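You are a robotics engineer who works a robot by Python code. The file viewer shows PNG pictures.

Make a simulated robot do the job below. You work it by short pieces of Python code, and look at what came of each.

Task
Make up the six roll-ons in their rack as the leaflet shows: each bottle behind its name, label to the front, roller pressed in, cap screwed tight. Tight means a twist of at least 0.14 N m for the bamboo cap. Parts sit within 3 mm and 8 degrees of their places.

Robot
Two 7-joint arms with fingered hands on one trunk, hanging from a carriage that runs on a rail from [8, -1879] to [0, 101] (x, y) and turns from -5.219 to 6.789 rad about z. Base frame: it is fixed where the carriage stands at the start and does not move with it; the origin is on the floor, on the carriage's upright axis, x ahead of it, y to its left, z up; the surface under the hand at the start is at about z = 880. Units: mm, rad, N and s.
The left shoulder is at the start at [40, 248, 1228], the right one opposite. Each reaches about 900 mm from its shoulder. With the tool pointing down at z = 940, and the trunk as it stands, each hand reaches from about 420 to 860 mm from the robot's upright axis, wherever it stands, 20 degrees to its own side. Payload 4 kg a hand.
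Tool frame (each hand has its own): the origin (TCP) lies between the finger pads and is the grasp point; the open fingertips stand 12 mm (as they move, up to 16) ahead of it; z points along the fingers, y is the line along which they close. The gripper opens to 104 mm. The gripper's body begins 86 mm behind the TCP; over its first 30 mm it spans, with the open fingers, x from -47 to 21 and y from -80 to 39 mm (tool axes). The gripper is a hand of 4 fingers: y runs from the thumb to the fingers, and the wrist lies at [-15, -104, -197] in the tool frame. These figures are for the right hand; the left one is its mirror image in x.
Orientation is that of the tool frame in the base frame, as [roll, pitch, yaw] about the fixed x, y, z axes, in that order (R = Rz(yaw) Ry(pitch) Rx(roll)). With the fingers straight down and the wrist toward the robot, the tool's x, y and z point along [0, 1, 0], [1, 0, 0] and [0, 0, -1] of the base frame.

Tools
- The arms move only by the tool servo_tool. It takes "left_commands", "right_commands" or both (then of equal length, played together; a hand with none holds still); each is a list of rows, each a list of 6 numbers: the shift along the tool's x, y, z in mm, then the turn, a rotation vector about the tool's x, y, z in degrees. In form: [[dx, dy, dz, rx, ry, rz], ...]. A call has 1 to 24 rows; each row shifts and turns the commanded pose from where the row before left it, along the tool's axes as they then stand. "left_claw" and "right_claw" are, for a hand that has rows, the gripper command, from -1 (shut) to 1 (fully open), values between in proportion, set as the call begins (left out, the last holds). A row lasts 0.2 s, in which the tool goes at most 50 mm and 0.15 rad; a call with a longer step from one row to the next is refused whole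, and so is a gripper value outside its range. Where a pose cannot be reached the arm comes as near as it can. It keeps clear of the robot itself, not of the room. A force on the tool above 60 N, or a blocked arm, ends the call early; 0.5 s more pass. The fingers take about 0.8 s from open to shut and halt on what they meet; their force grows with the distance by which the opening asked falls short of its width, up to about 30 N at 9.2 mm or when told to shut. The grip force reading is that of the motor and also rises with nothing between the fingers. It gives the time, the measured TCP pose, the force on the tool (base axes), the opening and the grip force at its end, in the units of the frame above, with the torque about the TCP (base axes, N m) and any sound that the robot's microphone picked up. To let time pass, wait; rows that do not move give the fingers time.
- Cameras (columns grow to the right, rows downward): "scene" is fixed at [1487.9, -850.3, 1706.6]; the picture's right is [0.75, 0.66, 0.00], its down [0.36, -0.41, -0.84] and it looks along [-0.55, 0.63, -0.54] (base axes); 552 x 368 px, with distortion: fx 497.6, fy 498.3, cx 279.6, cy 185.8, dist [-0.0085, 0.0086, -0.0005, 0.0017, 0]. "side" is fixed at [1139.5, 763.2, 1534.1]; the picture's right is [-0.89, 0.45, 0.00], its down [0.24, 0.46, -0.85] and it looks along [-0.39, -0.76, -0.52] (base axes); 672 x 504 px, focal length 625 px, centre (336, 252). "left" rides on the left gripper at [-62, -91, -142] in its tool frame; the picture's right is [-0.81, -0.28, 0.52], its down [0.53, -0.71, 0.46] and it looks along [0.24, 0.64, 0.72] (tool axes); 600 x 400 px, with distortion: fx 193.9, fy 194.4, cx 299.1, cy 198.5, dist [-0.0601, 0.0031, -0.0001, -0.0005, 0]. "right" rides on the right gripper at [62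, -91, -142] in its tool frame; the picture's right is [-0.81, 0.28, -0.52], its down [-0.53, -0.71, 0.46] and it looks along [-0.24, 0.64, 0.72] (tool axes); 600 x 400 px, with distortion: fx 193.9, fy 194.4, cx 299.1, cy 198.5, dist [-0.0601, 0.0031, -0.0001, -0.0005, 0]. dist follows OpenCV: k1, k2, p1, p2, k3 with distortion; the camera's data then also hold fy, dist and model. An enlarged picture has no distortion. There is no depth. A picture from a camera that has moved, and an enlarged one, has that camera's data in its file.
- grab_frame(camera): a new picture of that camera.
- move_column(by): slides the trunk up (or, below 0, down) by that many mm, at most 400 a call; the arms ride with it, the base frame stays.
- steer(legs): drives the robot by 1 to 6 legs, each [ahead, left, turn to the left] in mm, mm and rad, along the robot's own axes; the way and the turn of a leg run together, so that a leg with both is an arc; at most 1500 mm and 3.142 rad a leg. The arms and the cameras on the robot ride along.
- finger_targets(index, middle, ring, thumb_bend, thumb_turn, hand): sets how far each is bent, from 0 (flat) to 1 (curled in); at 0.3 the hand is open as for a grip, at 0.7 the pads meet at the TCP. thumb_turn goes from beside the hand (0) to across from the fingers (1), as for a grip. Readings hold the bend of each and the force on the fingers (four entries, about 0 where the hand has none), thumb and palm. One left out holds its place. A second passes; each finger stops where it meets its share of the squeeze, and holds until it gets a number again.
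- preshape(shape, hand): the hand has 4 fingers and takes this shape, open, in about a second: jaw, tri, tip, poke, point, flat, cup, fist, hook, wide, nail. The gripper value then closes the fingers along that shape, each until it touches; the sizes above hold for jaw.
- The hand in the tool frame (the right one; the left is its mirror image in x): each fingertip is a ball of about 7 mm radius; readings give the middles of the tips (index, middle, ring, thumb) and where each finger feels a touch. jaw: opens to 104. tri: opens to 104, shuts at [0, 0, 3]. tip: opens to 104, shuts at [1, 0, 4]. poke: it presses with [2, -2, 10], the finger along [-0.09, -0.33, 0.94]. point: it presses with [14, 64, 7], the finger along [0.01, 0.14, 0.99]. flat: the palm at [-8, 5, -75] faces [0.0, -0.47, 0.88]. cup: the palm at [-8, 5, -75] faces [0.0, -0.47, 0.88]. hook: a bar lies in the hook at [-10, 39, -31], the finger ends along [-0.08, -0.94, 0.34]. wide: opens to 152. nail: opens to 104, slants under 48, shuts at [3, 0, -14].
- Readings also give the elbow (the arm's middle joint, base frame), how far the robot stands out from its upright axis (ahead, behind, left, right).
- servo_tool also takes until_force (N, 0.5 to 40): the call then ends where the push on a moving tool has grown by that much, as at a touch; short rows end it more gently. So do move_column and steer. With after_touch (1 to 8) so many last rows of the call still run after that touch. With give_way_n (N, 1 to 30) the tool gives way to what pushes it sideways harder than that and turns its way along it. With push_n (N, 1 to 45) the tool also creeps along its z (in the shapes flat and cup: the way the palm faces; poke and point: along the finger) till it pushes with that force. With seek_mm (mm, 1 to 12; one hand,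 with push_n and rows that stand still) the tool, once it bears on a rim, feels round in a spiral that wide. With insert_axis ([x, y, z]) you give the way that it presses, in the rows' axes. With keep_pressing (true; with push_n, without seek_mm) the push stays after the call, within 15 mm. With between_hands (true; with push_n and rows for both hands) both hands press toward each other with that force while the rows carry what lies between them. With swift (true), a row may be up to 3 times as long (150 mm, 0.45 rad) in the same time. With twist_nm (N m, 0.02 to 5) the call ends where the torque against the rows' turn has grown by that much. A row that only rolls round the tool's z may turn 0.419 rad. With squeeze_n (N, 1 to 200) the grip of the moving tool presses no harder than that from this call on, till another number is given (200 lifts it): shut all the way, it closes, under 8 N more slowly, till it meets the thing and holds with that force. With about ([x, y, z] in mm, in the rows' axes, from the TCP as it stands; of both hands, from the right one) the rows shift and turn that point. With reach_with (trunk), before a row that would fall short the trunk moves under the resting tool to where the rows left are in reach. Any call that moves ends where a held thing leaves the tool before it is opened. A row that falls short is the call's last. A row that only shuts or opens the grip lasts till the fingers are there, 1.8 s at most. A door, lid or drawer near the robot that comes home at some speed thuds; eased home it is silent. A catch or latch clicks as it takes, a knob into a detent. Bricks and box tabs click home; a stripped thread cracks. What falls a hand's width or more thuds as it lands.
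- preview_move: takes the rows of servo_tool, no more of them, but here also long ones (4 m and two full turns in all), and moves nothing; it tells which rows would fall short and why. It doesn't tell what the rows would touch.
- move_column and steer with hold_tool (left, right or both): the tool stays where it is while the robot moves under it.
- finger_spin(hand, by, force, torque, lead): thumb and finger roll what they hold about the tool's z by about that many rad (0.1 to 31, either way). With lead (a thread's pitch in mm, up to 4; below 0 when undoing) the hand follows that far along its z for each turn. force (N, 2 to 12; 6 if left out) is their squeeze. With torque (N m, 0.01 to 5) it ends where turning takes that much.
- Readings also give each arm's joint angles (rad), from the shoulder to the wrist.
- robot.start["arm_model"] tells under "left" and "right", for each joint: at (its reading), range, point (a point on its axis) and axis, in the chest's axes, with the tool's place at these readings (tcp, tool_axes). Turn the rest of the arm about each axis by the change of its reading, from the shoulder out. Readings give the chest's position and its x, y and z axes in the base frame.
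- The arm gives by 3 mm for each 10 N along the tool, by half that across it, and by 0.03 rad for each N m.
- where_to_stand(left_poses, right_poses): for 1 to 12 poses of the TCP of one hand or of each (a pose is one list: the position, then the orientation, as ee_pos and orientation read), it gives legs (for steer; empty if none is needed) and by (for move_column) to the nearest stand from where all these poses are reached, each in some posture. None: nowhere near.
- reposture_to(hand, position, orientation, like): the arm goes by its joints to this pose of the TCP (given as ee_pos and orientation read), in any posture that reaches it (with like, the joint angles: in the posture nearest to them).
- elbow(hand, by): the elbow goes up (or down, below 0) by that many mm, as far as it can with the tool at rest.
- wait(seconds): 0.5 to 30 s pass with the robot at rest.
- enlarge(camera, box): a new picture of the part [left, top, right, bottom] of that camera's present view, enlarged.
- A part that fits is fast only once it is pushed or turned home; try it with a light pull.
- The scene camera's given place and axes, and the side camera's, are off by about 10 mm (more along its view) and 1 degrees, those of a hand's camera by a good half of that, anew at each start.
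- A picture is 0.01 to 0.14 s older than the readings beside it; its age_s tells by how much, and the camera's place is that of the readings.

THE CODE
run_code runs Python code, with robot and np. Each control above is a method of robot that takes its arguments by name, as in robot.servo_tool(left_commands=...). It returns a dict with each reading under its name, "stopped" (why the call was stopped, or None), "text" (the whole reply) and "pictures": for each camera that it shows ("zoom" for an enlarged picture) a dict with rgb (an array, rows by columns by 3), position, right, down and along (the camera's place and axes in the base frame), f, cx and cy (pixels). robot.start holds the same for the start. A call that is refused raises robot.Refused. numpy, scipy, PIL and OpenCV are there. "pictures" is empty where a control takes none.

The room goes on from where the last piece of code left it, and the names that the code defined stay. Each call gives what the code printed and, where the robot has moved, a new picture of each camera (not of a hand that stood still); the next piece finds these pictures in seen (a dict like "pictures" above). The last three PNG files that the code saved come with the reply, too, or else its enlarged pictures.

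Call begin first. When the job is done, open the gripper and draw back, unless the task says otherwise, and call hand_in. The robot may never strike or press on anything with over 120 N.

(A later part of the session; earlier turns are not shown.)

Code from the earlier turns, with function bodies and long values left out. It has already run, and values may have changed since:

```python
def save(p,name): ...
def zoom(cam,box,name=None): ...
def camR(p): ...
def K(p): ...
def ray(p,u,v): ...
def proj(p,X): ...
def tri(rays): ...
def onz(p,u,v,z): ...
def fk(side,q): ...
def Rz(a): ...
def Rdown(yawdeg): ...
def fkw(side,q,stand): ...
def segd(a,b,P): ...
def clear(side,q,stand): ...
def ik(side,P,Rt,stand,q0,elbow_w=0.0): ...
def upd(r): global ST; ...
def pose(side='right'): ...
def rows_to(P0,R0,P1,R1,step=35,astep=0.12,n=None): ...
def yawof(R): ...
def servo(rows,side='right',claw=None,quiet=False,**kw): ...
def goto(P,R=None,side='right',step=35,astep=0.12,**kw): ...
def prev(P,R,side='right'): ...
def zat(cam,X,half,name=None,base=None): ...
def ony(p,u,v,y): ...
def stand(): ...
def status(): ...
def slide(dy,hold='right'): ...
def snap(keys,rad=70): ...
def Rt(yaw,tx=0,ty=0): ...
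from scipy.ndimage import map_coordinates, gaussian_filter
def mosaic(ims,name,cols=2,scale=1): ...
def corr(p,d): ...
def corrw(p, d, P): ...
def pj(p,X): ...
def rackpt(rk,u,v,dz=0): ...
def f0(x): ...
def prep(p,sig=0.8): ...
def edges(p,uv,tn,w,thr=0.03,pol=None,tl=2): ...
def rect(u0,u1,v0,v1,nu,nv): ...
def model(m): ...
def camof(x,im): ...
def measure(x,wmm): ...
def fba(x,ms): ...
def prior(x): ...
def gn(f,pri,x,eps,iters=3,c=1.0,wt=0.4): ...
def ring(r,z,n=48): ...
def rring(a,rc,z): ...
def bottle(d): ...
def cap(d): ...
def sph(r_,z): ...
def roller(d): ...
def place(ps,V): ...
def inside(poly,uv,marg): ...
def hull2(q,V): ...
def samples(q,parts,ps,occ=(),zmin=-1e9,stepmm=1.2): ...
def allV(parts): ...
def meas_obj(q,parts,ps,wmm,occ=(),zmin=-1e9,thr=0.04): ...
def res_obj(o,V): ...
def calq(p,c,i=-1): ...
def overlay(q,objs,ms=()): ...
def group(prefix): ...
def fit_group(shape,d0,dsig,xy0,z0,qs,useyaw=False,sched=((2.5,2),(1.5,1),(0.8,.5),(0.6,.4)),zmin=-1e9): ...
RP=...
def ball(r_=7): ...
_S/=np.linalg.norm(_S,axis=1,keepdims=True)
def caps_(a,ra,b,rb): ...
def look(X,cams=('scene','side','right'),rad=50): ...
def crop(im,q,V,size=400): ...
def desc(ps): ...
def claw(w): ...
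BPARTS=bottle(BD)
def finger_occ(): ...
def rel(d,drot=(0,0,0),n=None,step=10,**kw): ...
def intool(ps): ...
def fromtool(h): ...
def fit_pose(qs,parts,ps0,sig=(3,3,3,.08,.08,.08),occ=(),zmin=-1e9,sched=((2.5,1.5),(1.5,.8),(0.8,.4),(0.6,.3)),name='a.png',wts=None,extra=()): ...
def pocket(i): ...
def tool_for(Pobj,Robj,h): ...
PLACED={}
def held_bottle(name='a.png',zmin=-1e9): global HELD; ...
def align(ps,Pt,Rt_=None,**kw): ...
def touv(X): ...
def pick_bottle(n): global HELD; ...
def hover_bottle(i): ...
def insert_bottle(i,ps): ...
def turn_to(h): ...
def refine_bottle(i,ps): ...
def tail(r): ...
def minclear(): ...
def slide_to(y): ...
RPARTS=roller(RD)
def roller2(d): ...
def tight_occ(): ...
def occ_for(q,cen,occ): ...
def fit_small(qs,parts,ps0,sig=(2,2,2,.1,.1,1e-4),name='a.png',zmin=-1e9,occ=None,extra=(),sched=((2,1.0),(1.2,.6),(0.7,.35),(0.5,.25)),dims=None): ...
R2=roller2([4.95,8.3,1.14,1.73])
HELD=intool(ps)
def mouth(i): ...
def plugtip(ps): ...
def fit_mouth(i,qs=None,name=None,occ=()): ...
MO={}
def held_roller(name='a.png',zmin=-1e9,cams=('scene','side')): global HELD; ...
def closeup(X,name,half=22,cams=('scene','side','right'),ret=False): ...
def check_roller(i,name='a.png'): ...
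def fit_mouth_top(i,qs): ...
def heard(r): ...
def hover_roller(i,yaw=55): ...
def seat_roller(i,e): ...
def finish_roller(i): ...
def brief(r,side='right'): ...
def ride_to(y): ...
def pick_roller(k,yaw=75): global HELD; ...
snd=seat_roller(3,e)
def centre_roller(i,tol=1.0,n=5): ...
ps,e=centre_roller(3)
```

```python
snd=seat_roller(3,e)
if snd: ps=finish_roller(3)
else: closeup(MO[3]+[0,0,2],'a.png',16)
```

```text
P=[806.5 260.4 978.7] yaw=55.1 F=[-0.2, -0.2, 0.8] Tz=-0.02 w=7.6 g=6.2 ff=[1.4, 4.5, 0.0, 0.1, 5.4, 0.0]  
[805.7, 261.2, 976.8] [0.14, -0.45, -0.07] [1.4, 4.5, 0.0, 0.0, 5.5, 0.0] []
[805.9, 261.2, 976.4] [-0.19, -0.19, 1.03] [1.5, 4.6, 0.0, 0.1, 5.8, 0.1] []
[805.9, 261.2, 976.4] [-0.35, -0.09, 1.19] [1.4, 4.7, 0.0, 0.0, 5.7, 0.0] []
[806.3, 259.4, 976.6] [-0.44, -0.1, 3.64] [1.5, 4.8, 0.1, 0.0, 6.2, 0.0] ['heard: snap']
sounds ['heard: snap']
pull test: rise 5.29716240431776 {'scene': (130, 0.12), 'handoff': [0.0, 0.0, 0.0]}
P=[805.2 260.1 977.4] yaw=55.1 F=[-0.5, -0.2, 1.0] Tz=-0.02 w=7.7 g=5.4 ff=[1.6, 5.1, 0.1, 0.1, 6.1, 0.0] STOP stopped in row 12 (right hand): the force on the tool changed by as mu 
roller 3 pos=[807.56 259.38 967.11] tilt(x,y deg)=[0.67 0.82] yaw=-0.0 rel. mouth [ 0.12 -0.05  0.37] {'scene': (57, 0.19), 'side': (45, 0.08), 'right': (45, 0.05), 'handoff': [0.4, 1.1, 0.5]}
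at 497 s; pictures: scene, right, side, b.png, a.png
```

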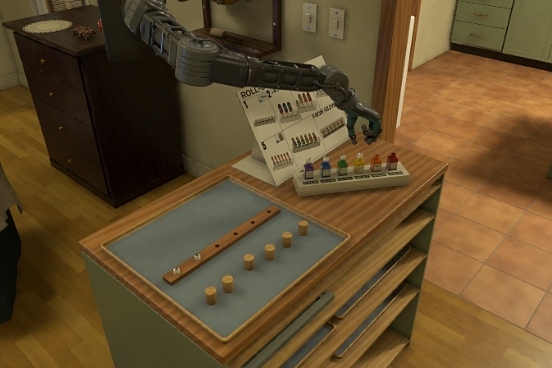

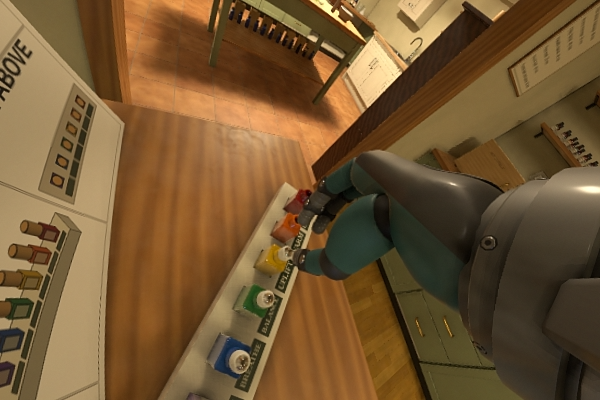

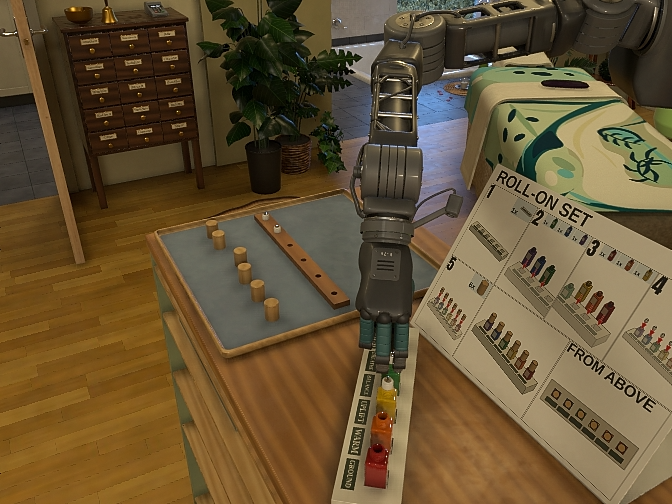

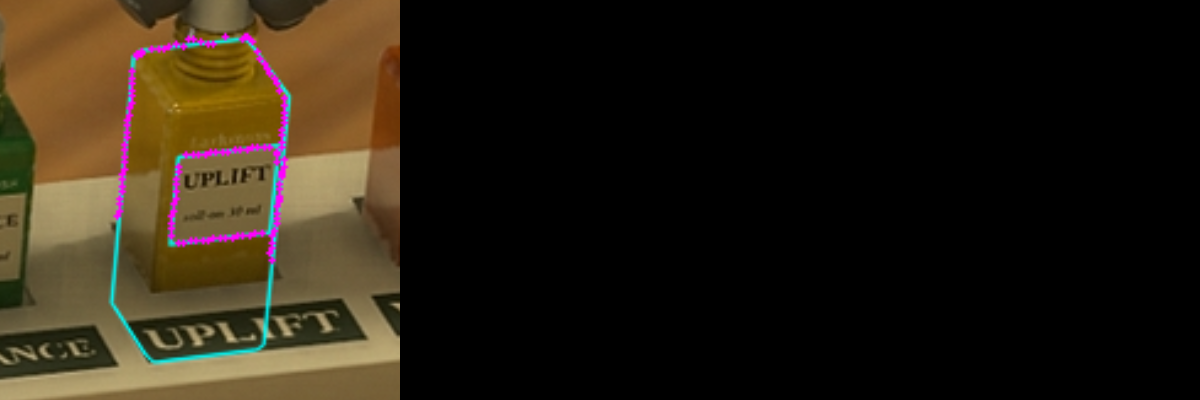

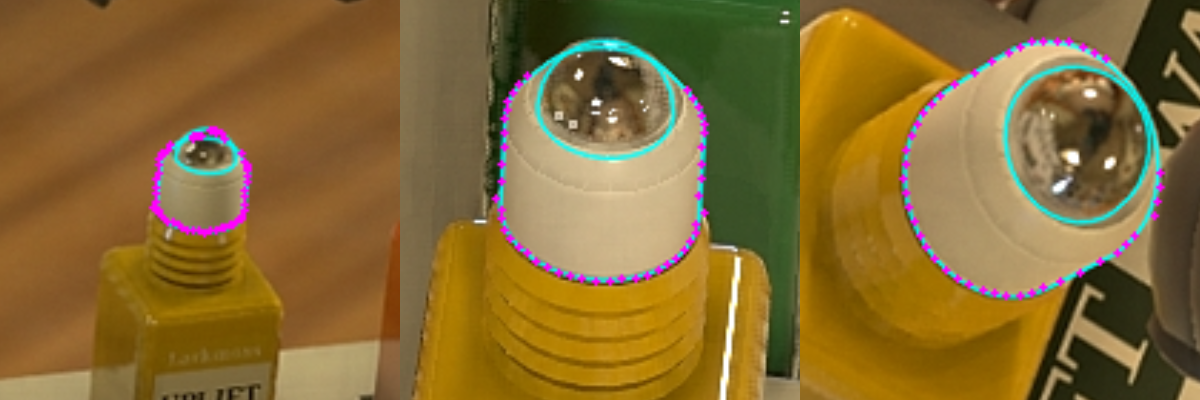

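```python
def hover_roller(i,yaw=55):
    M=MO[i]; r=goto((M[0],M[1],1018),Rt(yaw)); status(); assert minclear()>125 and not r['stopped']
    r=goto((M[0],M[1],996),Rt(yaw),step=8,quiet=True)
    ps=held_roller(); e=M-plugtip(ps); print('err',e); assert np.abs(e[:2]).max()<6
    r=rel([e[0]*.7,e[1]*.7,e[2]+3.5],n=3,quiet=True)
    return centre_roller(i)
r=goto((790,110,1022),Rt(56)); turn_to(1.15); r=goto((740,-60,1020),Rt(65)); status()
ride_to(-190)
ps=pick_roller(1)
ride_to(80)
r=upd(robot.move_column(by=30,hold_tool='right'))
r=goto((810,150,1020),Rt(56)); status()
ps,e=hover_roller(4)
closeup(MO[4]+[0,0,5],'b.png',18);
```

```text
P=[ 790.1  111.2 1022.7] yaw=56.0 F=[0.7, -0.6, -0.3] Tz=-0.02 w=25.9 g=0.0 ff=[0.1, 0.0, 0.0, 0.1, 0.0, 0.0]  
stand [  65.6     1.15 1332.9 ] q [0.881, 1.916, -1.435, 1.602, 2.073, -0.429, -0.401] elbow [505.2, -182.1, 1386.9] {'upper': 290, 'fore': 245, 'hand': 197, 'cam': 178} Lelbow [-328.9, 501.3, 1264.6]
P=[ 740.6  -60.7 1018.5] yaw=64.8 F=[0.9, 0.1, 0.0] Tz=0.01 w=25.9 g=0.2 ff=[0.0, 0.0, 0.0, 0.1, 0.1, 0.0]  
stand [  65.7     1.15 1332.9 ] q [1.309, 2.271, -1.84, 1.641, 2.375, -0.667, -1.105] elbow [414.0, -272.3, 1372.3] {'upper': 315, 'fore': 313, 'hand': 198, 'cam': 231} Lelbow [-328.9, 501.3, 1264.6]
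P=[ 740.1 -317.8 1017.5] yaw=64.6 F=[0.7, -0.3, 0.0] Tz=0.01 w=25.9 g=0.0 ff=[0.1, 0.0, 0.0, 0.0, 0.0, 0.0]  
stand [-190.8     1.15 1333.1 ] q [1.306, 2.269, -1.84, 1.641, 2.374, -0.665, -1.101] elbow [412.7, -530.2, 1375.6] {'upper': 450, 'fore': 535, 'hand': 414, 'cam': 463} Lelbow [-327.3, 240.4, 1262.6]
>> 
stand [-191.2     1.15 1333.1 ] q [1.463, 2.203, -2.009, 1.566, 2.389, -0.724, -1.328] elbow [424.6, -526.7, 1336.1] {'upper': 451, 'fore': 520, 'hand': 392, 'cam': 461} Lelbow [-328.8, 240.2, 1263.7]
P=[ 724.9 -304.4  931.4] yaw=74.8 F=[0.2, 0.5, 0.3] Tz=0.02 w=28.8 g=0.1 ff=[0.0, 0.0, 0.0, 0.0, 0.0, 0.1]  
offset [  1.49  -1.04 -33.22] {'right': (28, 0.03), 'handoff': [0.0, 0.0, 0.0]}
P=[ 727.  -305.3  915.9] yaw=74.8 F=[0.0, 0.4, 0.4] Tz=0.0 w=28.8 g=0.0 ff=[0.0, 0.1, 0.0, 0.0, 0.0, 0.0]  
offset [ -0.73  -0.83 -17.72] {'right': (32, 0.07), 'handoff': [0.0, -0.0, 0.0]}
offset [ -0.96  -0.85 -17.72] {'right': (32, 0.07), 'handoff': [0.0, -0.0, 0.0]}
offset [ -0.1   -0.6  -17.72] {'right': (31, 0.08), 'handoff': [0.0, -0.0, 0.0]}
P=[ 726.4 -306.4  909.2] yaw=74.8 F=[0.2, 0.4, 0.5] Tz=-0.01 w=28.6 g=0.0 ff=[0.0, 0.8, 0.0, 0.0, 0.0, 0.0] STOP stopped in row 11 (right hand): the force on the tool changed by as mu 
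P=[ 725.7 -307.2  909.2] yaw=74.8 F=[-0.3, -0.3, 0.5] Tz=-0.03 w=8.2 g=4.7 ff=[1.7, 2.1, 0.0, 0.0, 4.4, 0.1]  
[[7.8, 7.6, 4.2], [-8.8, 8.6, 2.7], [-25.4, -6.5, -60.9], [-0.2, -14.5, 3.0]]
P=[ 725.  -305.8  953.2] yaw=74.8 F=[-1.0, 0.2, -0.7] Tz=0.03 w=8.1 g=5.4 ff=[2.4, 3.7, 0.0, 0.0, 5.2, 0.0]  
pos=[ 725.16 -305.69  941.47] tilt(x,y deg)=[-0.56  0.88] yaw=0.0 {'scene': (39, 0.05), 'side': (28, 0.04), 'right': (13, 0.22), 'handoff': [0.5, -0.0, 0.3]}
   in tool [-0.12  0.13 11.73] tilt [0.71 0.8 ]
P=[ 724.9  -36.6 1017.1] yaw=74.8 F=[-0.2, -0.2, -0.8] Tz=0.05 w=7.9 g=6.1 ff=[1.6, 3.8, 0.0, 0.1, 5.2, 0.0]  
stand [  79.3     1.15 1333.1 ] q [1.393, 2.262, -1.854, 1.632, 2.339, -0.792, -1.218] elbow [413.6, -263.0, 1356.3] {'upper': 309, 'fore': 298, 'hand': 172, 'cam': 221} Lelbow [-329.4, 511.5, 1264.9]
>> 
P=[ 810.3  150.6 1022.1] yaw=55.8 F=[0.5, 0.4, 1.0] Tz=0.02 w=7.8 g=6.2 ff=[1.5, 3.9, 0.0, 0.0, 5.2, 0.0]  
stand [  80.3     1.15 1359.6 ] q [1.103, 1.778, -1.606, 1.471, 1.967, -0.466, -0.349] elbow [525.1, -149.5, 1377.4] {'upper': 280, 'fore': 239, 'hand': 213, 'cam': 195} Lelbow [-325.5, 513.7, 1291.0]
P=[ 839.2  300.8 1017.1] yaw=55.2 F=[1.2, 0.8, -0.1] Tz=0.01 w=8.5 g=5.8 ff=[1.6, 4.9, 0.0, 0.0, 5.5, 0.0]  
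stand [  80.2     1.15 1359.6 ] q [1.124, 1.377, -1.445, 1.147, 1.684, -0.614, -0.098] elbow [559.9, -33.6, 1323.2] {'upper': 206, 'fore': 200, 'hand': 236, 'cam': 218} Lelbow [-325.5, 513.7, 1291.0]
pos=[840.61 299.21 981.94] tilt(x,y deg)=[-0.63  2.3 ] yaw=-19.5 {'scene': (42, 0.27), 'side': (9, 0.03), 'handoff': [0.0, 0.0, 0.0]}
   in tool [-0.28 -0.13 13.46] tilt [1.6  1.57]
err [-0.78  2.17 -6.85]
pos=[840.47 301.58 976.9 ] tilt(x,y deg)=[-0.74  2.01] yaw=-19.5 {'scene': (32, 0.24), 'handoff': [0.0, 0.0, 0.0]}
   in tool [-0.1  -0.29 13.3 ] tilt [1.53 1.26]
err [-0.66 -0.25 -1.81]
at 526 s; pictures: scene, right, left, side, c.png, a.png, b.png
```

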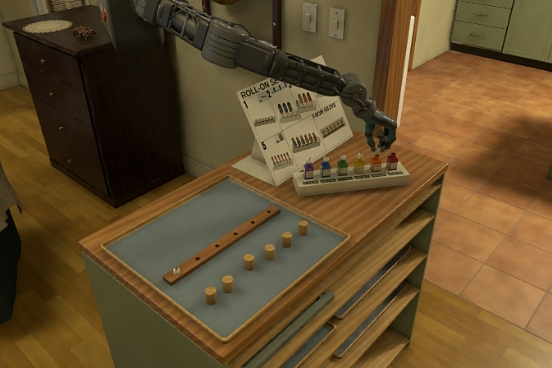

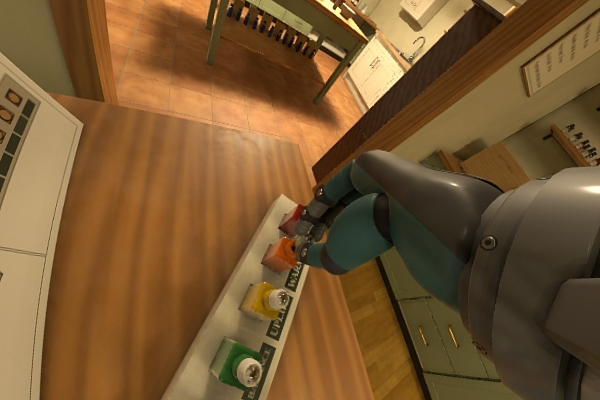

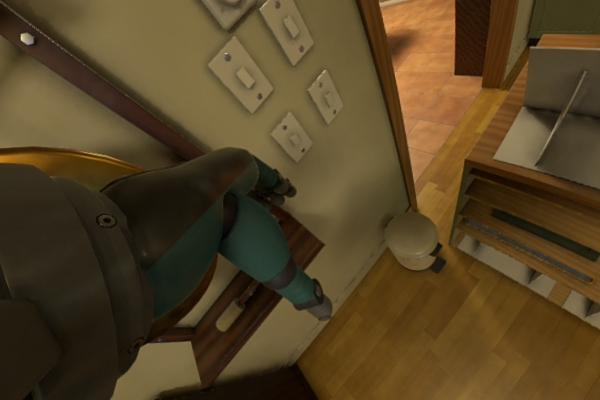

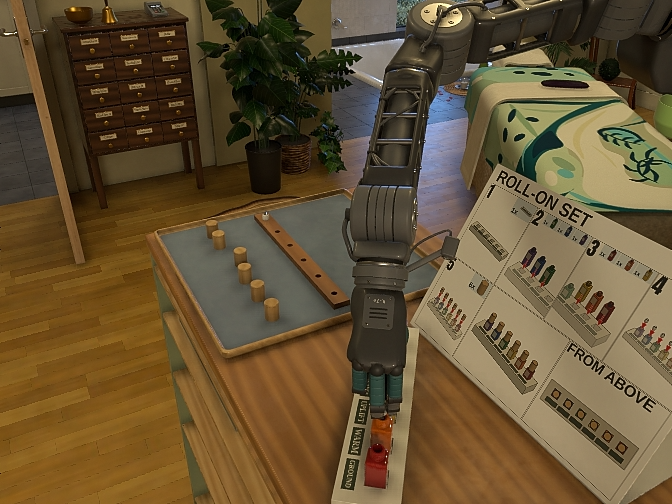

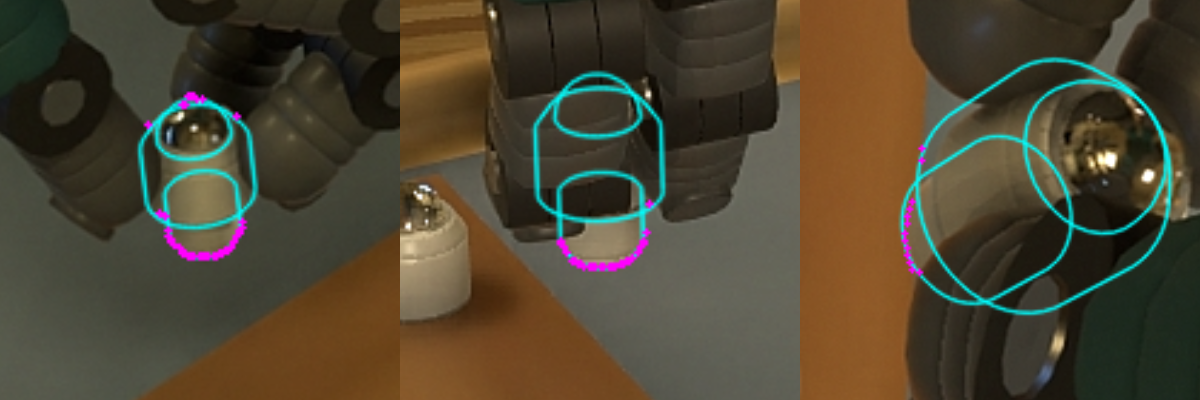

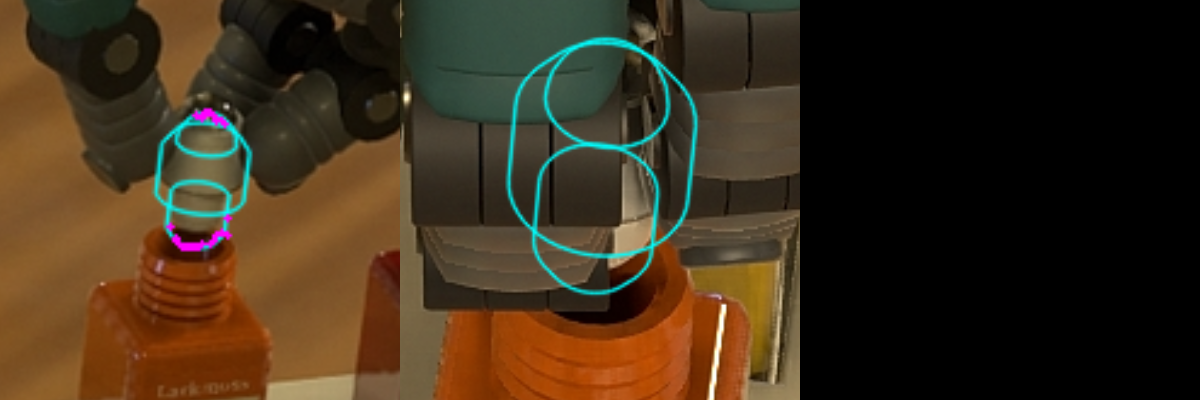

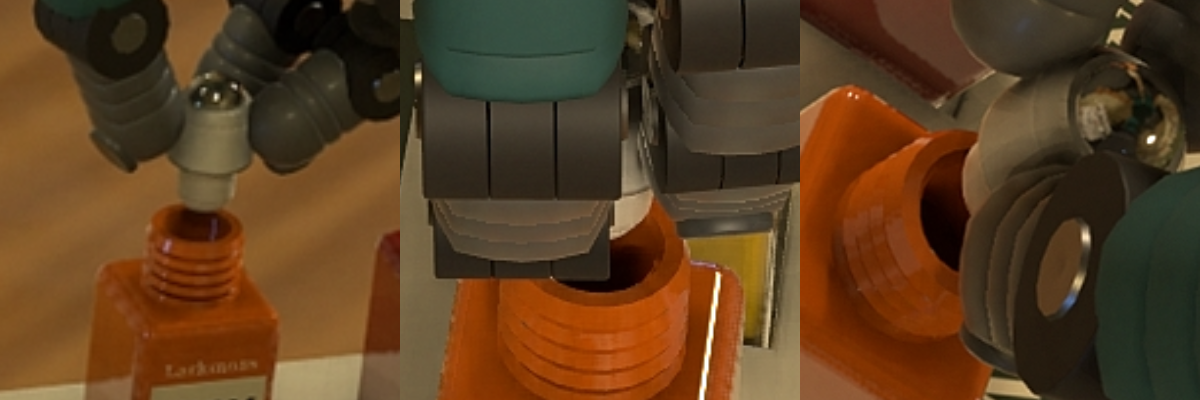

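```python
def whiteness(q):
    if '_w' not in q:
        a=q['rgb'].astype(np.float32); q['_w']=gaussian_filter(np.log(a.min(2)*0.7+a.mean(2)*0.3+10),1.0)
    return q['_w']
def coarse(qs,parts,ps0,rng=4.5,st=0.5,field=whiteness,occ=None):
    g=np.arange(-rng,rng+.01,st); D=np.stack(np.meshgrid(g,g,g,indexing='ij'),-1).reshape(-1,3); sc_=np.zeros(len(D)); V=place(ps0,allV(parts))
    for k,q in qs.items():
        s=samples(q,parts,ps0,() if occ is None else occ_for(q,V.mean(0),occ),stepmm=1.5)
        if s is None or len(s[0])<3: continue
        i,j,t,scl=s; X=V[i]*(1-t[:,None])+V[j]*t[:,None]; uv=pj(q,X); tn=pj(q,V[j])-pj(q,V[i]); tn/=np.linalg.norm(tn,axis=1,keepdims=True)+1e-9
        n=np.c_[-tn[:,1],tn[:,0]]; c=pj(q,V.mean(0))[0]; n*=np.sign(((uv-c)*n).sum(1))[:,None]
        sh=pj(q,V.mean(0)+D)-c; W_=field(q); h=max(1.2,0.4*scl)
        A=uv[None]+sh[:,None]-n*h; B=uv[None]+sh[:,None]+n*h
        d=map_coordinates(W_,[A[...,1],A[...,0]],order=1,mode='nearest')-map_coordinates(W_,[B[...,1],B[...,0]],order=1,mode='nearest')
        sc_+=(np.clip(d,-.1,.45)*np.linalg.norm(V[i]-V[j],axis=1).clip(.3,1.5)).sum(1)
    sc_-=0.03*(D**2).sum(1)
    return ps0+np.r_[D[np.argmax(sc_)],0,0,0]
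def fix_hand(qs,i):
    """shift the hand camera so that bottle i, seen in it, lies where the fixed cameras put it"""
    q=qs['right']; pb,info=fit_pose({'right':q},[BPARTS[0]],PLACED[i],sig=(1,1,1,1e-4,1e-4,1e-4),occ=finger_occ(),zmin=920,name=None,sched=((2,1),(1,.5),(.6,.3)))
    d=pb[:3]-PLACED[i][:3]; q['position']=q['position']-d; return d,info
def held_roller2(i,name='a.png'):
    global HELD
    ps0=fromtool(HELD); qs=look(ps0[:3]-[0,0,6],rad=36); d,inf=fix_hand(qs,i)
    ps0=coarse(qs,[R2[0],R2[2]],ps0)
    ps,info=fit_small(qs,R2,ps0,sig=(.7,.7,.7,.03,.03,1e-4),name=name,sched=((0.8,.4),(0.6,.3),(0.5,.25)))
    print(desc(ps),info,'hand',d); HELD=intool(ps); print('   in tool',HELD[0],'tilt',np.degrees(HELD[1][:2,2])); return ps
ps=held_roller2(4); print(MO[4]-plugtip(ps))
```

```text
pos=[842.64 300.02 973.09] tilt(x,y deg)=[-0.82  2.16] yaw=-19.5 {'scene': (24, 0.58), 'side': (15, 0.26), 'right': (10, 0.09), 'handoff': [-0.1, -0.1, -0.1]} hand [0.12 0.09 0.3 ]
   in tool [-2.76 -0.34 17.12] tilt [1.68 1.34]
[-2.85  1.34  2.  ]
at 526 s; pictures: a.png
```

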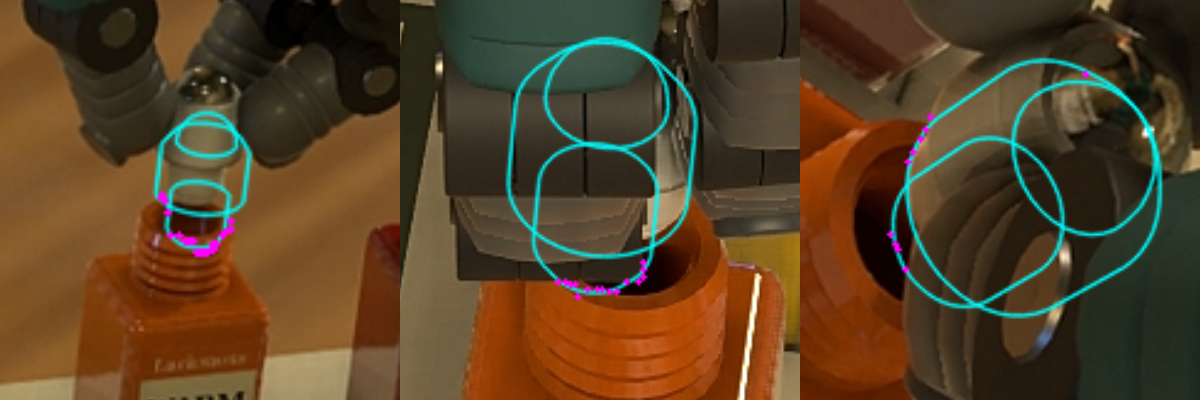

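```python
def uncrop(q,V,u,v,size=400):
    uv=pj(q,V); c=(uv.min(0)+uv.max(0))/2; h=max((uv.max(0)-uv.min(0)).max()*0.62,70)
    return c+(np.array([u,v])-size/2)*2*h/size
X=MO[4]+[0,0,5]; qs=look(X,rad=20); V=X+_S*18*0.8
bc,er=tri([ray(qs['scene'],*uncrop(qs['scene'],V,217,97)),ray(qs['right'],*uncrop(qs['right'],V,333,113))]); print(bc,er)
ps0=np.r_[bc-[0,0,10.07],0,0,0]
ps,info=fit_small(qs,R2,ps0,sig=(.7,.7,.7,.04,.04,1e-4),sched=((1,.5),(0.6,.3),(0.5,.25))); print(desc(ps),info); HELD=intool(ps); print(HELD[0]); print(MO[4]-plugtip(ps))
```

```text
[840.6  301.84 992.05] [0.2, 0.2]
pos=[840.5  301.66 981.22] tilt(x,y deg)=[-0.29 -0.63] yaw=-0.0 {'scene': (27, 0.12), 'right': (9, 0.17), 'handoff': [-0.4, -0.1, -0.3]}
[-0.1  -0.2   8.98]
[-0.63 -0.71 -6.12]
at 526 s; pictures: a.png
```

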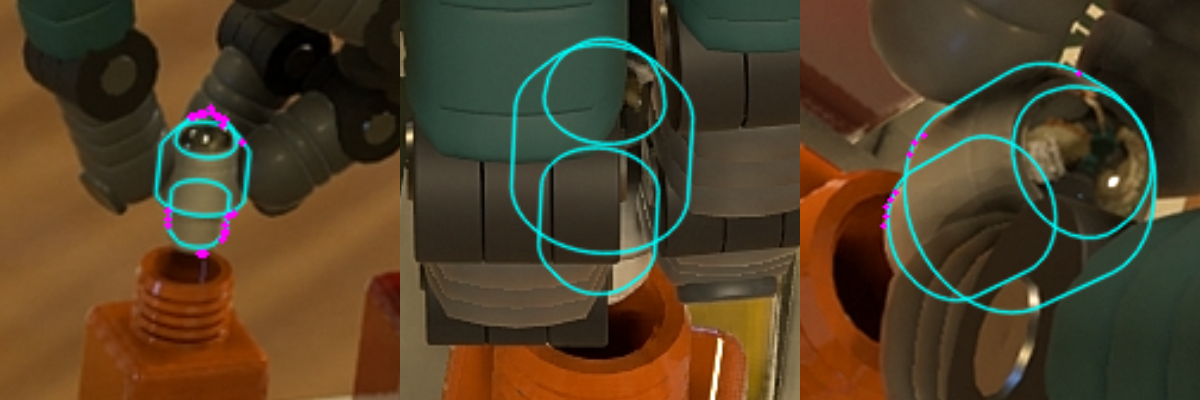

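```python
r=rel([-0.2,-0.3,-3],n=3,until_force=2.5)
i1=closeup(MO[4]+[0,0,5],None,18)
e=np.array([0,0,-2.2])
snd=seat_roller(4,e)
i2=closeup(MO[4]+[0,0,5],None,18); mosaic(i1+i2,'c.png',cols=3)
if snd: ps=finish_roller(4)
```

```text
P=[840.  301.1 988.3] yaw=55.2 F=[0.6, -0.5, -0.4] Tz=0.01 w=6.5 g=3.9 ff=[1.4, 4.0, 0.0, 0.0, 3.5, 0.0]  
P=[839.3 302.5 977.8] yaw=55.2 F=[-0.1, -0.1, 0.0] Tz=0.0 w=8.5 g=6.3 ff=[1.8, 4.2, 0.0, 0.0, 4.6, 0.0]  
[838.9, 301.7, 977.4] [-0.01, -0.09, -0.54] [1.8, 4.3, 0.1, 0.0, 4.7, 0.0] []
[838.9, 301.7, 977.4] [0.03, 0.0, -0.04] [1.9, 4.2, 0.0, 0.1, 4.5, 0.0] []
[839.1, 301.7, 977.0] [-0.06, 0.04, 1.26] [2.0, 4.5, 0.1, 0.0, 4.9, 0.0] []
[840.5, 300.9, 977.4] [-0.28, -0.15, 2.62] [2.1, 4.4, 0.1, 0.1, 5.1, 0.0] []
[840.7, 301.3, 977.2] [-1.57, -0.27, 4.32] [2.3, 4.3, 0.0, 0.1, 5.8, 0.1] ['heard: snap']
sounds ['heard: snap']
pull test: rise 5.180467385186489 {'scene': (138, 0.11), 'handoff': [0.0, 0.0, 0.0]}
P=[839.1 301.5 977.8] yaw=55.2 F=[-0.3, -0.1, 1.4] Tz=0.02 w=8.4 g=5.7 ff=[2.0, 4.4, 0.0, 0.0, 5.1, 0.0] STOP stopped in row 12 (right hand): the force on the tool changed by as mu 
roller 4 pos=[839.12 300.24 966.97] tilt(x,y deg)=[0.68 1.04] yaw=-0.0 rel. mouth [-0.07  0.17  0.03] {'scene': (51, 0.15), 'side': (47, 0.11), 'right': (42, 0.08), 'handoff': [-1.3, 0.1, -0.6]}
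at 542 s; pictures: scene, right, side, c.png, b.png, a.png
```

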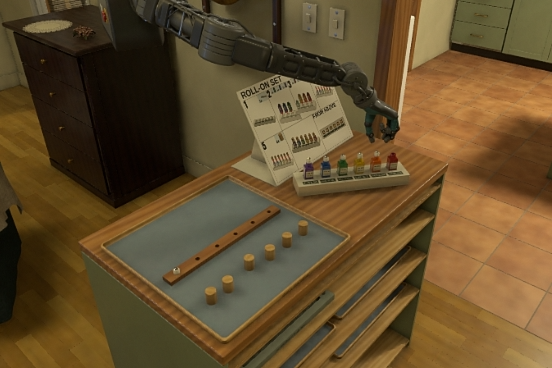

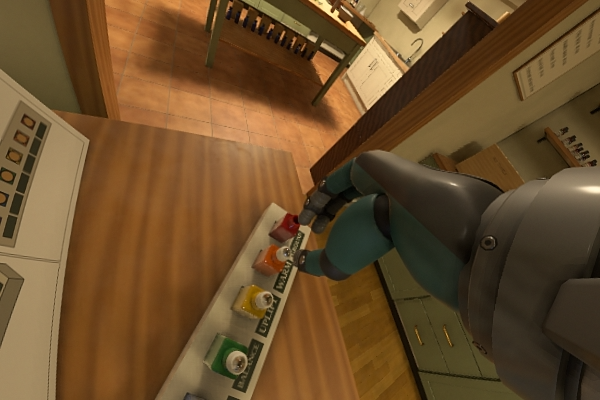

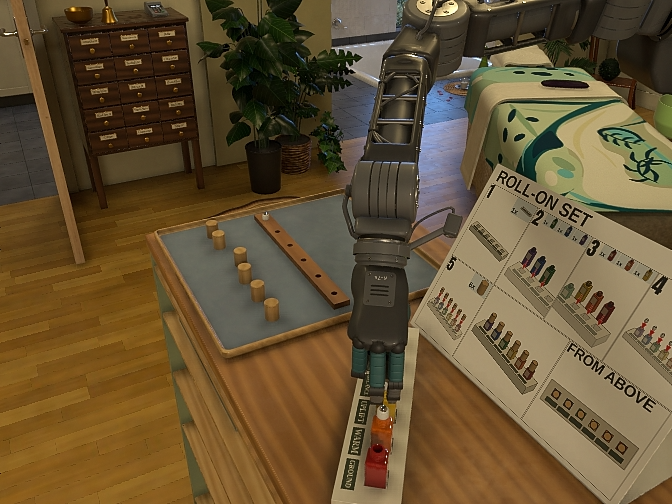

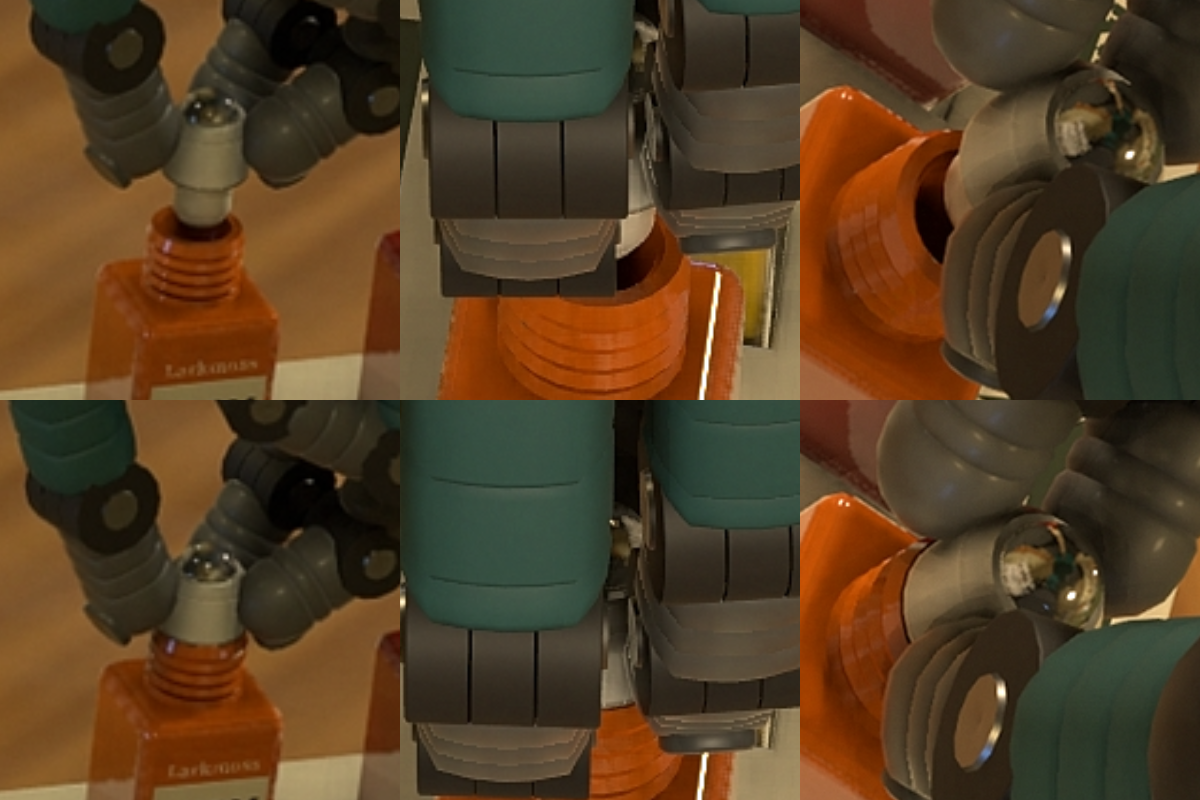

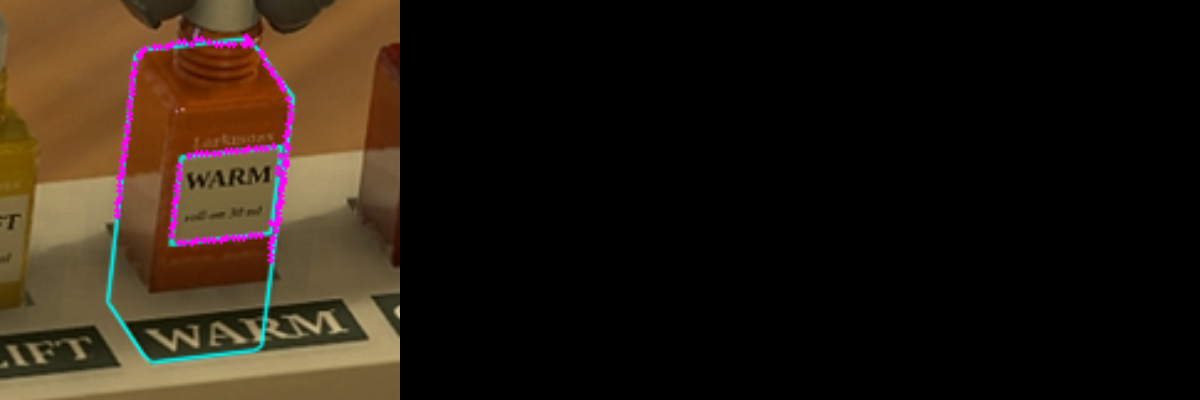

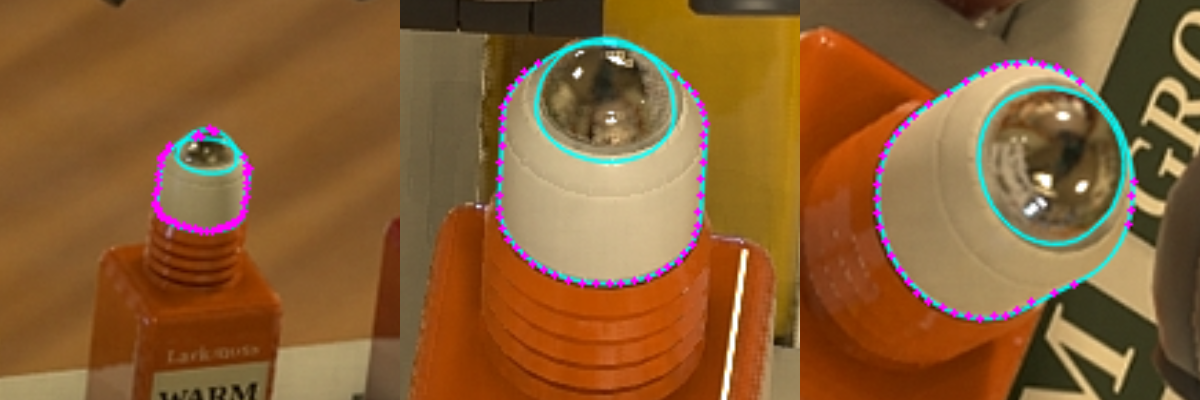

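```python
r=goto((800,120,1022),Rt(56)); r=goto((740,-50,1020),Rt(65)); status()
ride_to(-240)
ps=pick_roller(0); H0=HELD
ride_to(85)
r=goto((820,170,1020),Rt(56)); status()
M=MO[5]; r=goto((M[0],M[1],1018),Rt(55)); status(); assert minclear()>125
r=goto((M[0],M[1],993),Rt(55),step=8); status()
ps=held_roller(cams=('scene','side','right')); print(M-plugtip(ps))
closeup(MO[5]+[0,0,5],'b.png',18);
```

```text
P=[ 798.7  122.1 1019.5] yaw=55.7 F=[0.2, -0.3, 0.1] Tz=-0.03 w=26.1 g=0.1 ff=[0.1, 0.1, 0.1, 0.0, 0.0, 0.0]  
P=[ 741.   -52.5 1022.6] yaw=64.9 F=[-0.6, 0.1, 0.0] Tz=0.02 w=26.1 g=0.0 ff=[0.0, 0.0, 0.0, 0.0, 0.0, 0.1]  
stand [  79.5     1.15 1359.5 ] q [1.408, 2.251, -1.927, 1.597, 2.33, -0.668, -1.119] elbow [418.3, -261.0, 1381.8] {'upper': 325, 'fore': 307, 'hand': 194, 'cam': 225} Lelbow [-328.0, 515.8, 1292.5]
P=[ 741.5 -370.4 1022.5] yaw=64.8 F=[-0.4, -0.3, -0.2] Tz=-0.02 w=26.1 g=0.0 ff=[0.0, 0.0, 0.0, 0.0, 0.0, 0.0]  
stand [-238.4     1.15 1360.  ] q [1.405, 2.25, -1.925, 1.597, 2.328, -0.667, -1.117] elbow [417.5, -580.7, 1378.3] {'upper': 497, 'fore': 583, 'hand': 464, 'cam': 513} Lelbow [-325.5, 195.2, 1295.5]
>> 
stand [-238.9     1.15 1360.1 ] q [1.592, 2.204, -2.124, 1.496, 2.358, -0.738, -1.372] elbow [426.7, -574.8, 1340.0] {'upper': 497, 'fore': 576, 'hand': 450, 'cam': 520} Lelbow [-325.5, 195.2, 1295.5]
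P=[ 725.9 -370.1  931.9] yaw=75.0 F=[-0.9, 0.3, -0.4] Tz=-0.02 w=29.4 g=0.1 ff=[0.1, 0.0, 0.1, 0.0, 0.0, 0.0]  
offset [  0.66   0.57 -33.72] {'right': (35, 0.04), 'handoff': [0.0, 0.0, 0.0]}
P=[ 727.5 -371.5  915.1] yaw=75.0 F=[0.4, -0.2, 0.8] Tz=0.0 w=29.7 g=0.1 ff=[0.0, 0.0, 0.1, 0.1, 0.0, 0.0]  
offset [ -1.67   2.75 -16.92] {'right': (46, 0.18), 'handoff': [-0.0, 0.0, 0.0]}
offset [  0.9   -0.12 -17.22] {'right': (35, 0.11), 'handoff': [0.0, 0.0, 0.0]}
offset [ -1.89  -3.26 -16.72] {'right': (30, 0.08), 'handoff': [-0.0, -0.0, -0.0]}
P=[ 725.2 -370.9  908.4] yaw=75.0 F=[0.0, -0.2, -0.3] Tz=0.02 w=29.7 g=0.0 ff=[0.0, 0.0, 0.0, 0.0, 0.3, 0.0] STOP stopped in row 9 (right hand): the force on the tool changed by as muc 
P=[ 726.7 -370.1  909.7] yaw=75.0 F=[-0.6, -0.7, 0.0] Tz=0.04 w=7.9 g=4.8 ff=[1.0, 3.3, 0.1, 0.0, 5.8, 0.0]  
[[8.6, 9.1, 2.5], [-7.6, 12.2, 3.9], [-24.8, -5.4, -63.2], [1.4, -13.3, 2.8]]
P=[ 726.3 -371.4  953.1] yaw=75.0 F=[-0.1, -0.2, 0.3] Tz=0.02 w=7.1 g=6.0 ff=[1.3, 3.4, 0.0, 0.1, 4.4, 0.1]  
pos=[ 726.83 -369.31  941.1 ] tilt(x,y deg)=[-0.06 -1.14] yaw=-0.0 {'scene': (27, 0.02), 'side': (32, 0.07), 'right': (11, 0.13), 'handoff': [-0.3, -0.1, -0.2]}
   in tool [ 0.05  2.18 11.99] tilt [-0.35 -1.27]
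P=[ 724.4  -49.2 1017.9] yaw=75.0 F=[0.2, -0.4, -0.3] Tz=-0.01 w=5.6 g=4.7 ff=[0.5, 3.1, 0.0, 0.0, 3.3, 0.1]  
stand [  84.      1.15 1361.8 ] q [1.501, 2.265, -1.955, 1.578, 2.302, -0.808, -1.269] elbow [409.7, -262.1, 1363.4] {'upper': 323, 'fore': 305, 'hand': 180, 'cam': 231} Lelbow [-326.2, 516.4, 1292.0]
>> 
P=[ 819.7  168.8 1018.5] yaw=56.2 F=[0.5, 0.2, -0.5] Tz=-0.01 w=5.6 g=4.1 ff=[0.6, 2.9, 0.1, 0.1, 3.1, 0.1]  
stand [  84.3     1.15 1361.8 ] q [1.216, 1.721, -1.684, 1.407, 1.943, -0.504, -0.347] elbow [531.8, -133.0, 1362.7] {'upper': 269, 'fore': 236, 'hand': 220, 'cam': 203} Lelbow [-328.1, 518.2, 1292.9]
P=[ 871.6  343.3 1019.3] yaw=54.6 F=[0.1, 0.1, 0.3] Tz=-0.01 w=5.6 g=4.1 ff=[0.6, 3.1, 0.1, 0.1, 3.3, 0.1]  
stand [  84.2     1.15 1361.8 ] q [1.237, 1.185, -1.531, 0.852, 1.799, -0.649, -0.243] elbow [565.9, 31.4, 1313.2] {'upper': 180, 'fore': 184, 'hand': 266, 'cam': 246} Lelbow [-328.1, 518.2, 1292.9]
P=[871.2 343.  992.5] yaw=55.1 F=[0.6, 0.6, -0.4] Tz=0.01 w=6.3 g=4.8 ff=[1.2, 3.0, 0.0, 0.0, 3.4, 0.0]  
stand [  84.3     1.15 1363.1 ] q [1.176, 1.143, -1.525, 0.782, 1.899, -0.604, -0.339] elbow [559.2, 39.6, 1298.0] {'upper': 168, 'fore': 171, 'hand': 253, 'cam': 233} Lelbow [-330.1, 517.6, 1295.0]
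pos=[872.48 342.43 980.56] tilt(x,y deg)=[-0.12 -1.25] yaw=-19.8 {'scene': (44, 0.21), 'side': (6, 0.1), 'right': (16, 0.09), 'handoff': [-0.1, 0.4, 0.1]}
   in tool [-1.37  0.21 11.94] tilt [-0.62 -0.84]
[-1.28 -0.47 -5.58]
at 570 s; pictures: scene, right, left, side, c.png, a.png, b.png
```

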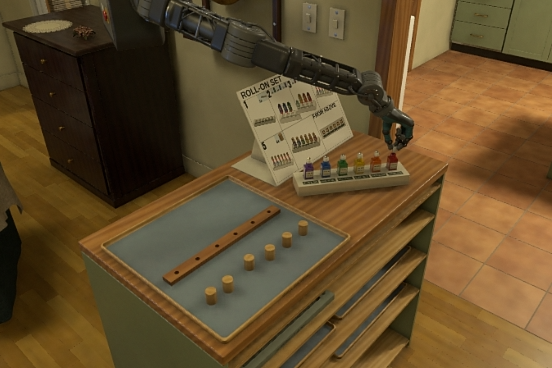

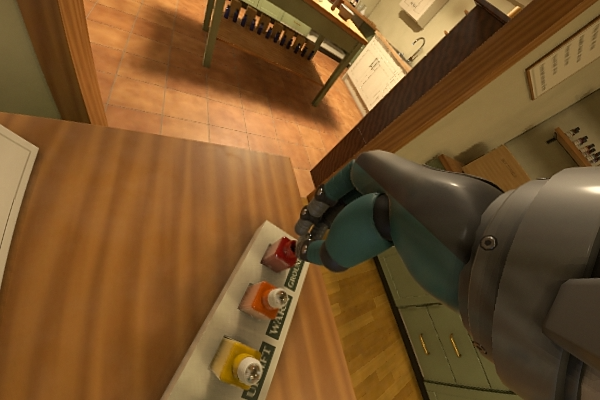

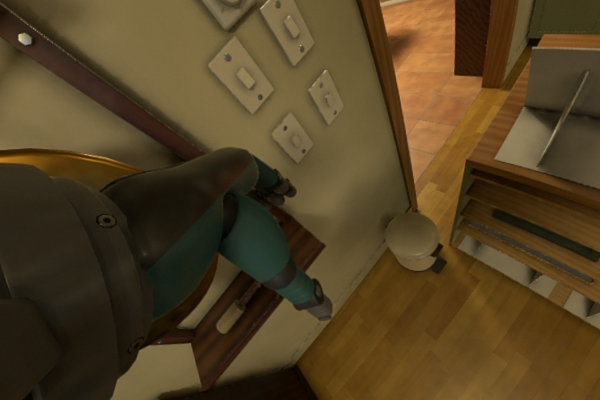

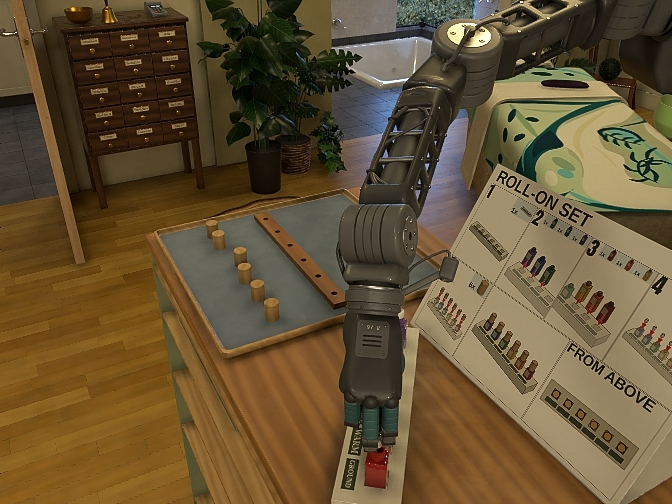

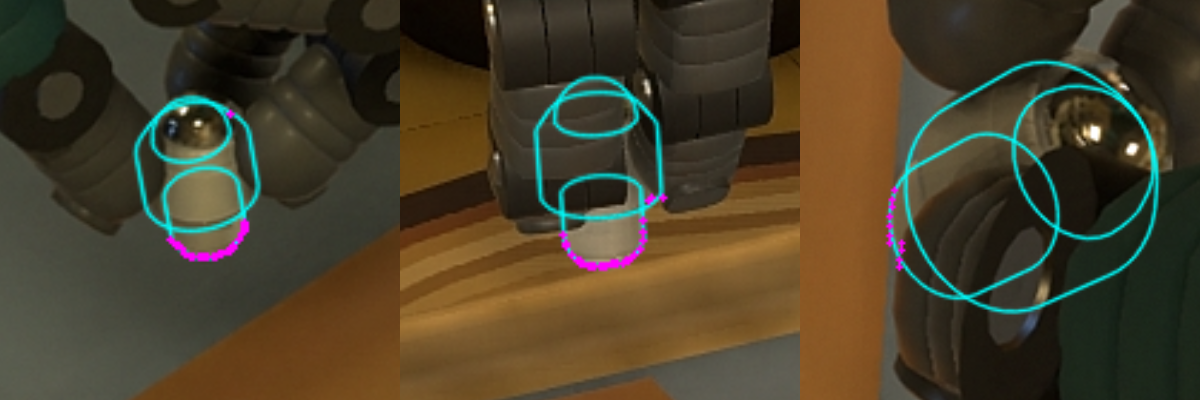

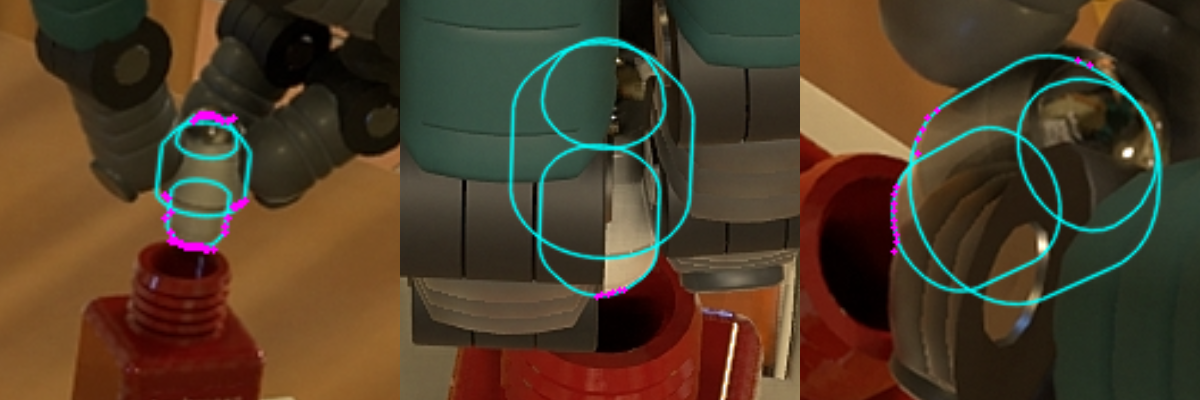

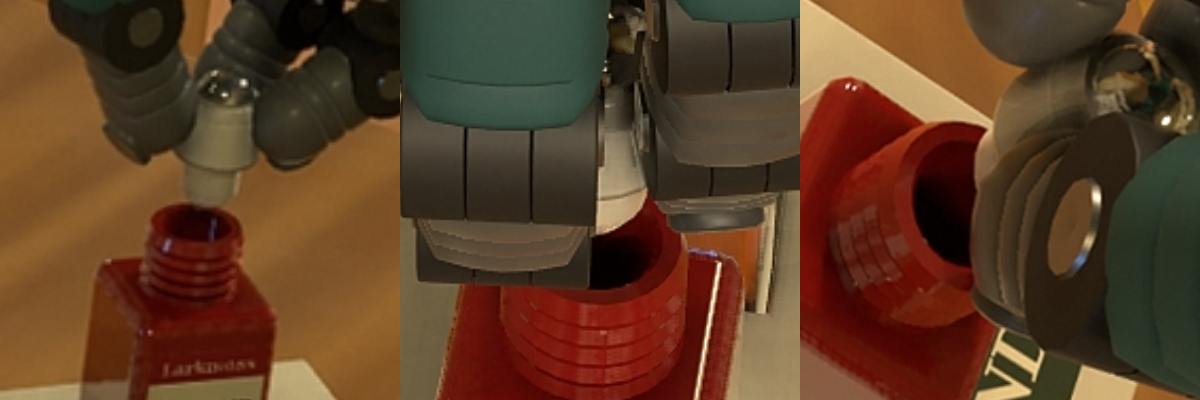

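```python
r=rel([-0.9,-0.4,-2],n=2,until_force=2.5)
ps=held_roller(cams=('scene','side','right'),name='c.png'); e=M-plugtip(ps); print(e)
if np.linalg.norm(e[:2])>1.1:
    r=rel([e[0]*.5,e[1]*.5,0],n=1); ps=held_roller(cams=('scene','side','right'),name='c.png'); e=M-plugtip(ps); print(e)
snd=seat_roller(5,e)
if snd: ps=finish_roller(5)
else: closeup(MO[5]+[0,0,2],'a.png',16)
```

```text
P=[870.5 340.9 990.7] yaw=55.1 F=[-0.2, 0.3, 0.0] Tz=0.04 w=6.5 g=5.4 ff=[1.3, 3.6, 0.0, 0.1, 4.1, 0.0]  
pos=[871.98 341.4  978.96] tilt(x,y deg)=[ 0.26 -2.22] yaw=-19.8 {'scene': (42, 0.11), 'side': (7, 0.19), 'right': (12, 0.28), 'handoff': [0.0, 0.1, 0.0]}
   in tool [-0.93  1.21 11.75] tilt [-1.48 -1.41]
[-0.73  0.42 -3.99]
P=[871.6 340.7 978.7] yaw=55.1 F=[-0.3, 0.0, -0.4] Tz=-0.02 w=6.0 g=6.6 ff=[2.0, 4.4, 0.0, 0.0, 4.2, 0.0]  
[871.8, 341.2, 978.2] [-0.7, 0.06, 1.87] [2.1, 4.2, 0.1, 0.1, 4.7, 0.0] []
[870.4, 341.0, 978.1] [-0.83, 0.01, 2.49] [2.0, 4.3, 0.1, 0.1, 4.8, 0.0] []
[871.6, 342.6, 977.9] [-0.95, 0.11, 4.5] [1.7, 4.5, 0.0, 0.1, 5.3, 0.1] ['heard: snap']
sounds ['heard: snap']
pull test: rise 3.284936893114036 {'scene': (131, 0.1), 'handoff': [0.0, 0.0, 0.0]}
P=[871.2 341.1 978.5] yaw=55.2 F=[-1.0, -0.6, 0.5] Tz=0.02 w=6.4 g=6.1 ff=[1.5, 4.3, 0.0, 0.0, 4.8, 0.1] STOP stopped in row 11 (right hand): the force on the tool changed by as mu 
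roller 5 pos=[870.76 341.83 967.03] tilt(x,y deg)=[0.22 0.41] yaw=-0.0 rel. mouth [0.03 0.16 0.18] {'scene': (52, 0.15), 'side': (45, 0.1), 'right': (45, 0.07), 'handoff': [-0.6, 0.9, -0.0]}
at 585 s; pictures: scene, right, side, c.png, b.png, a.png
```

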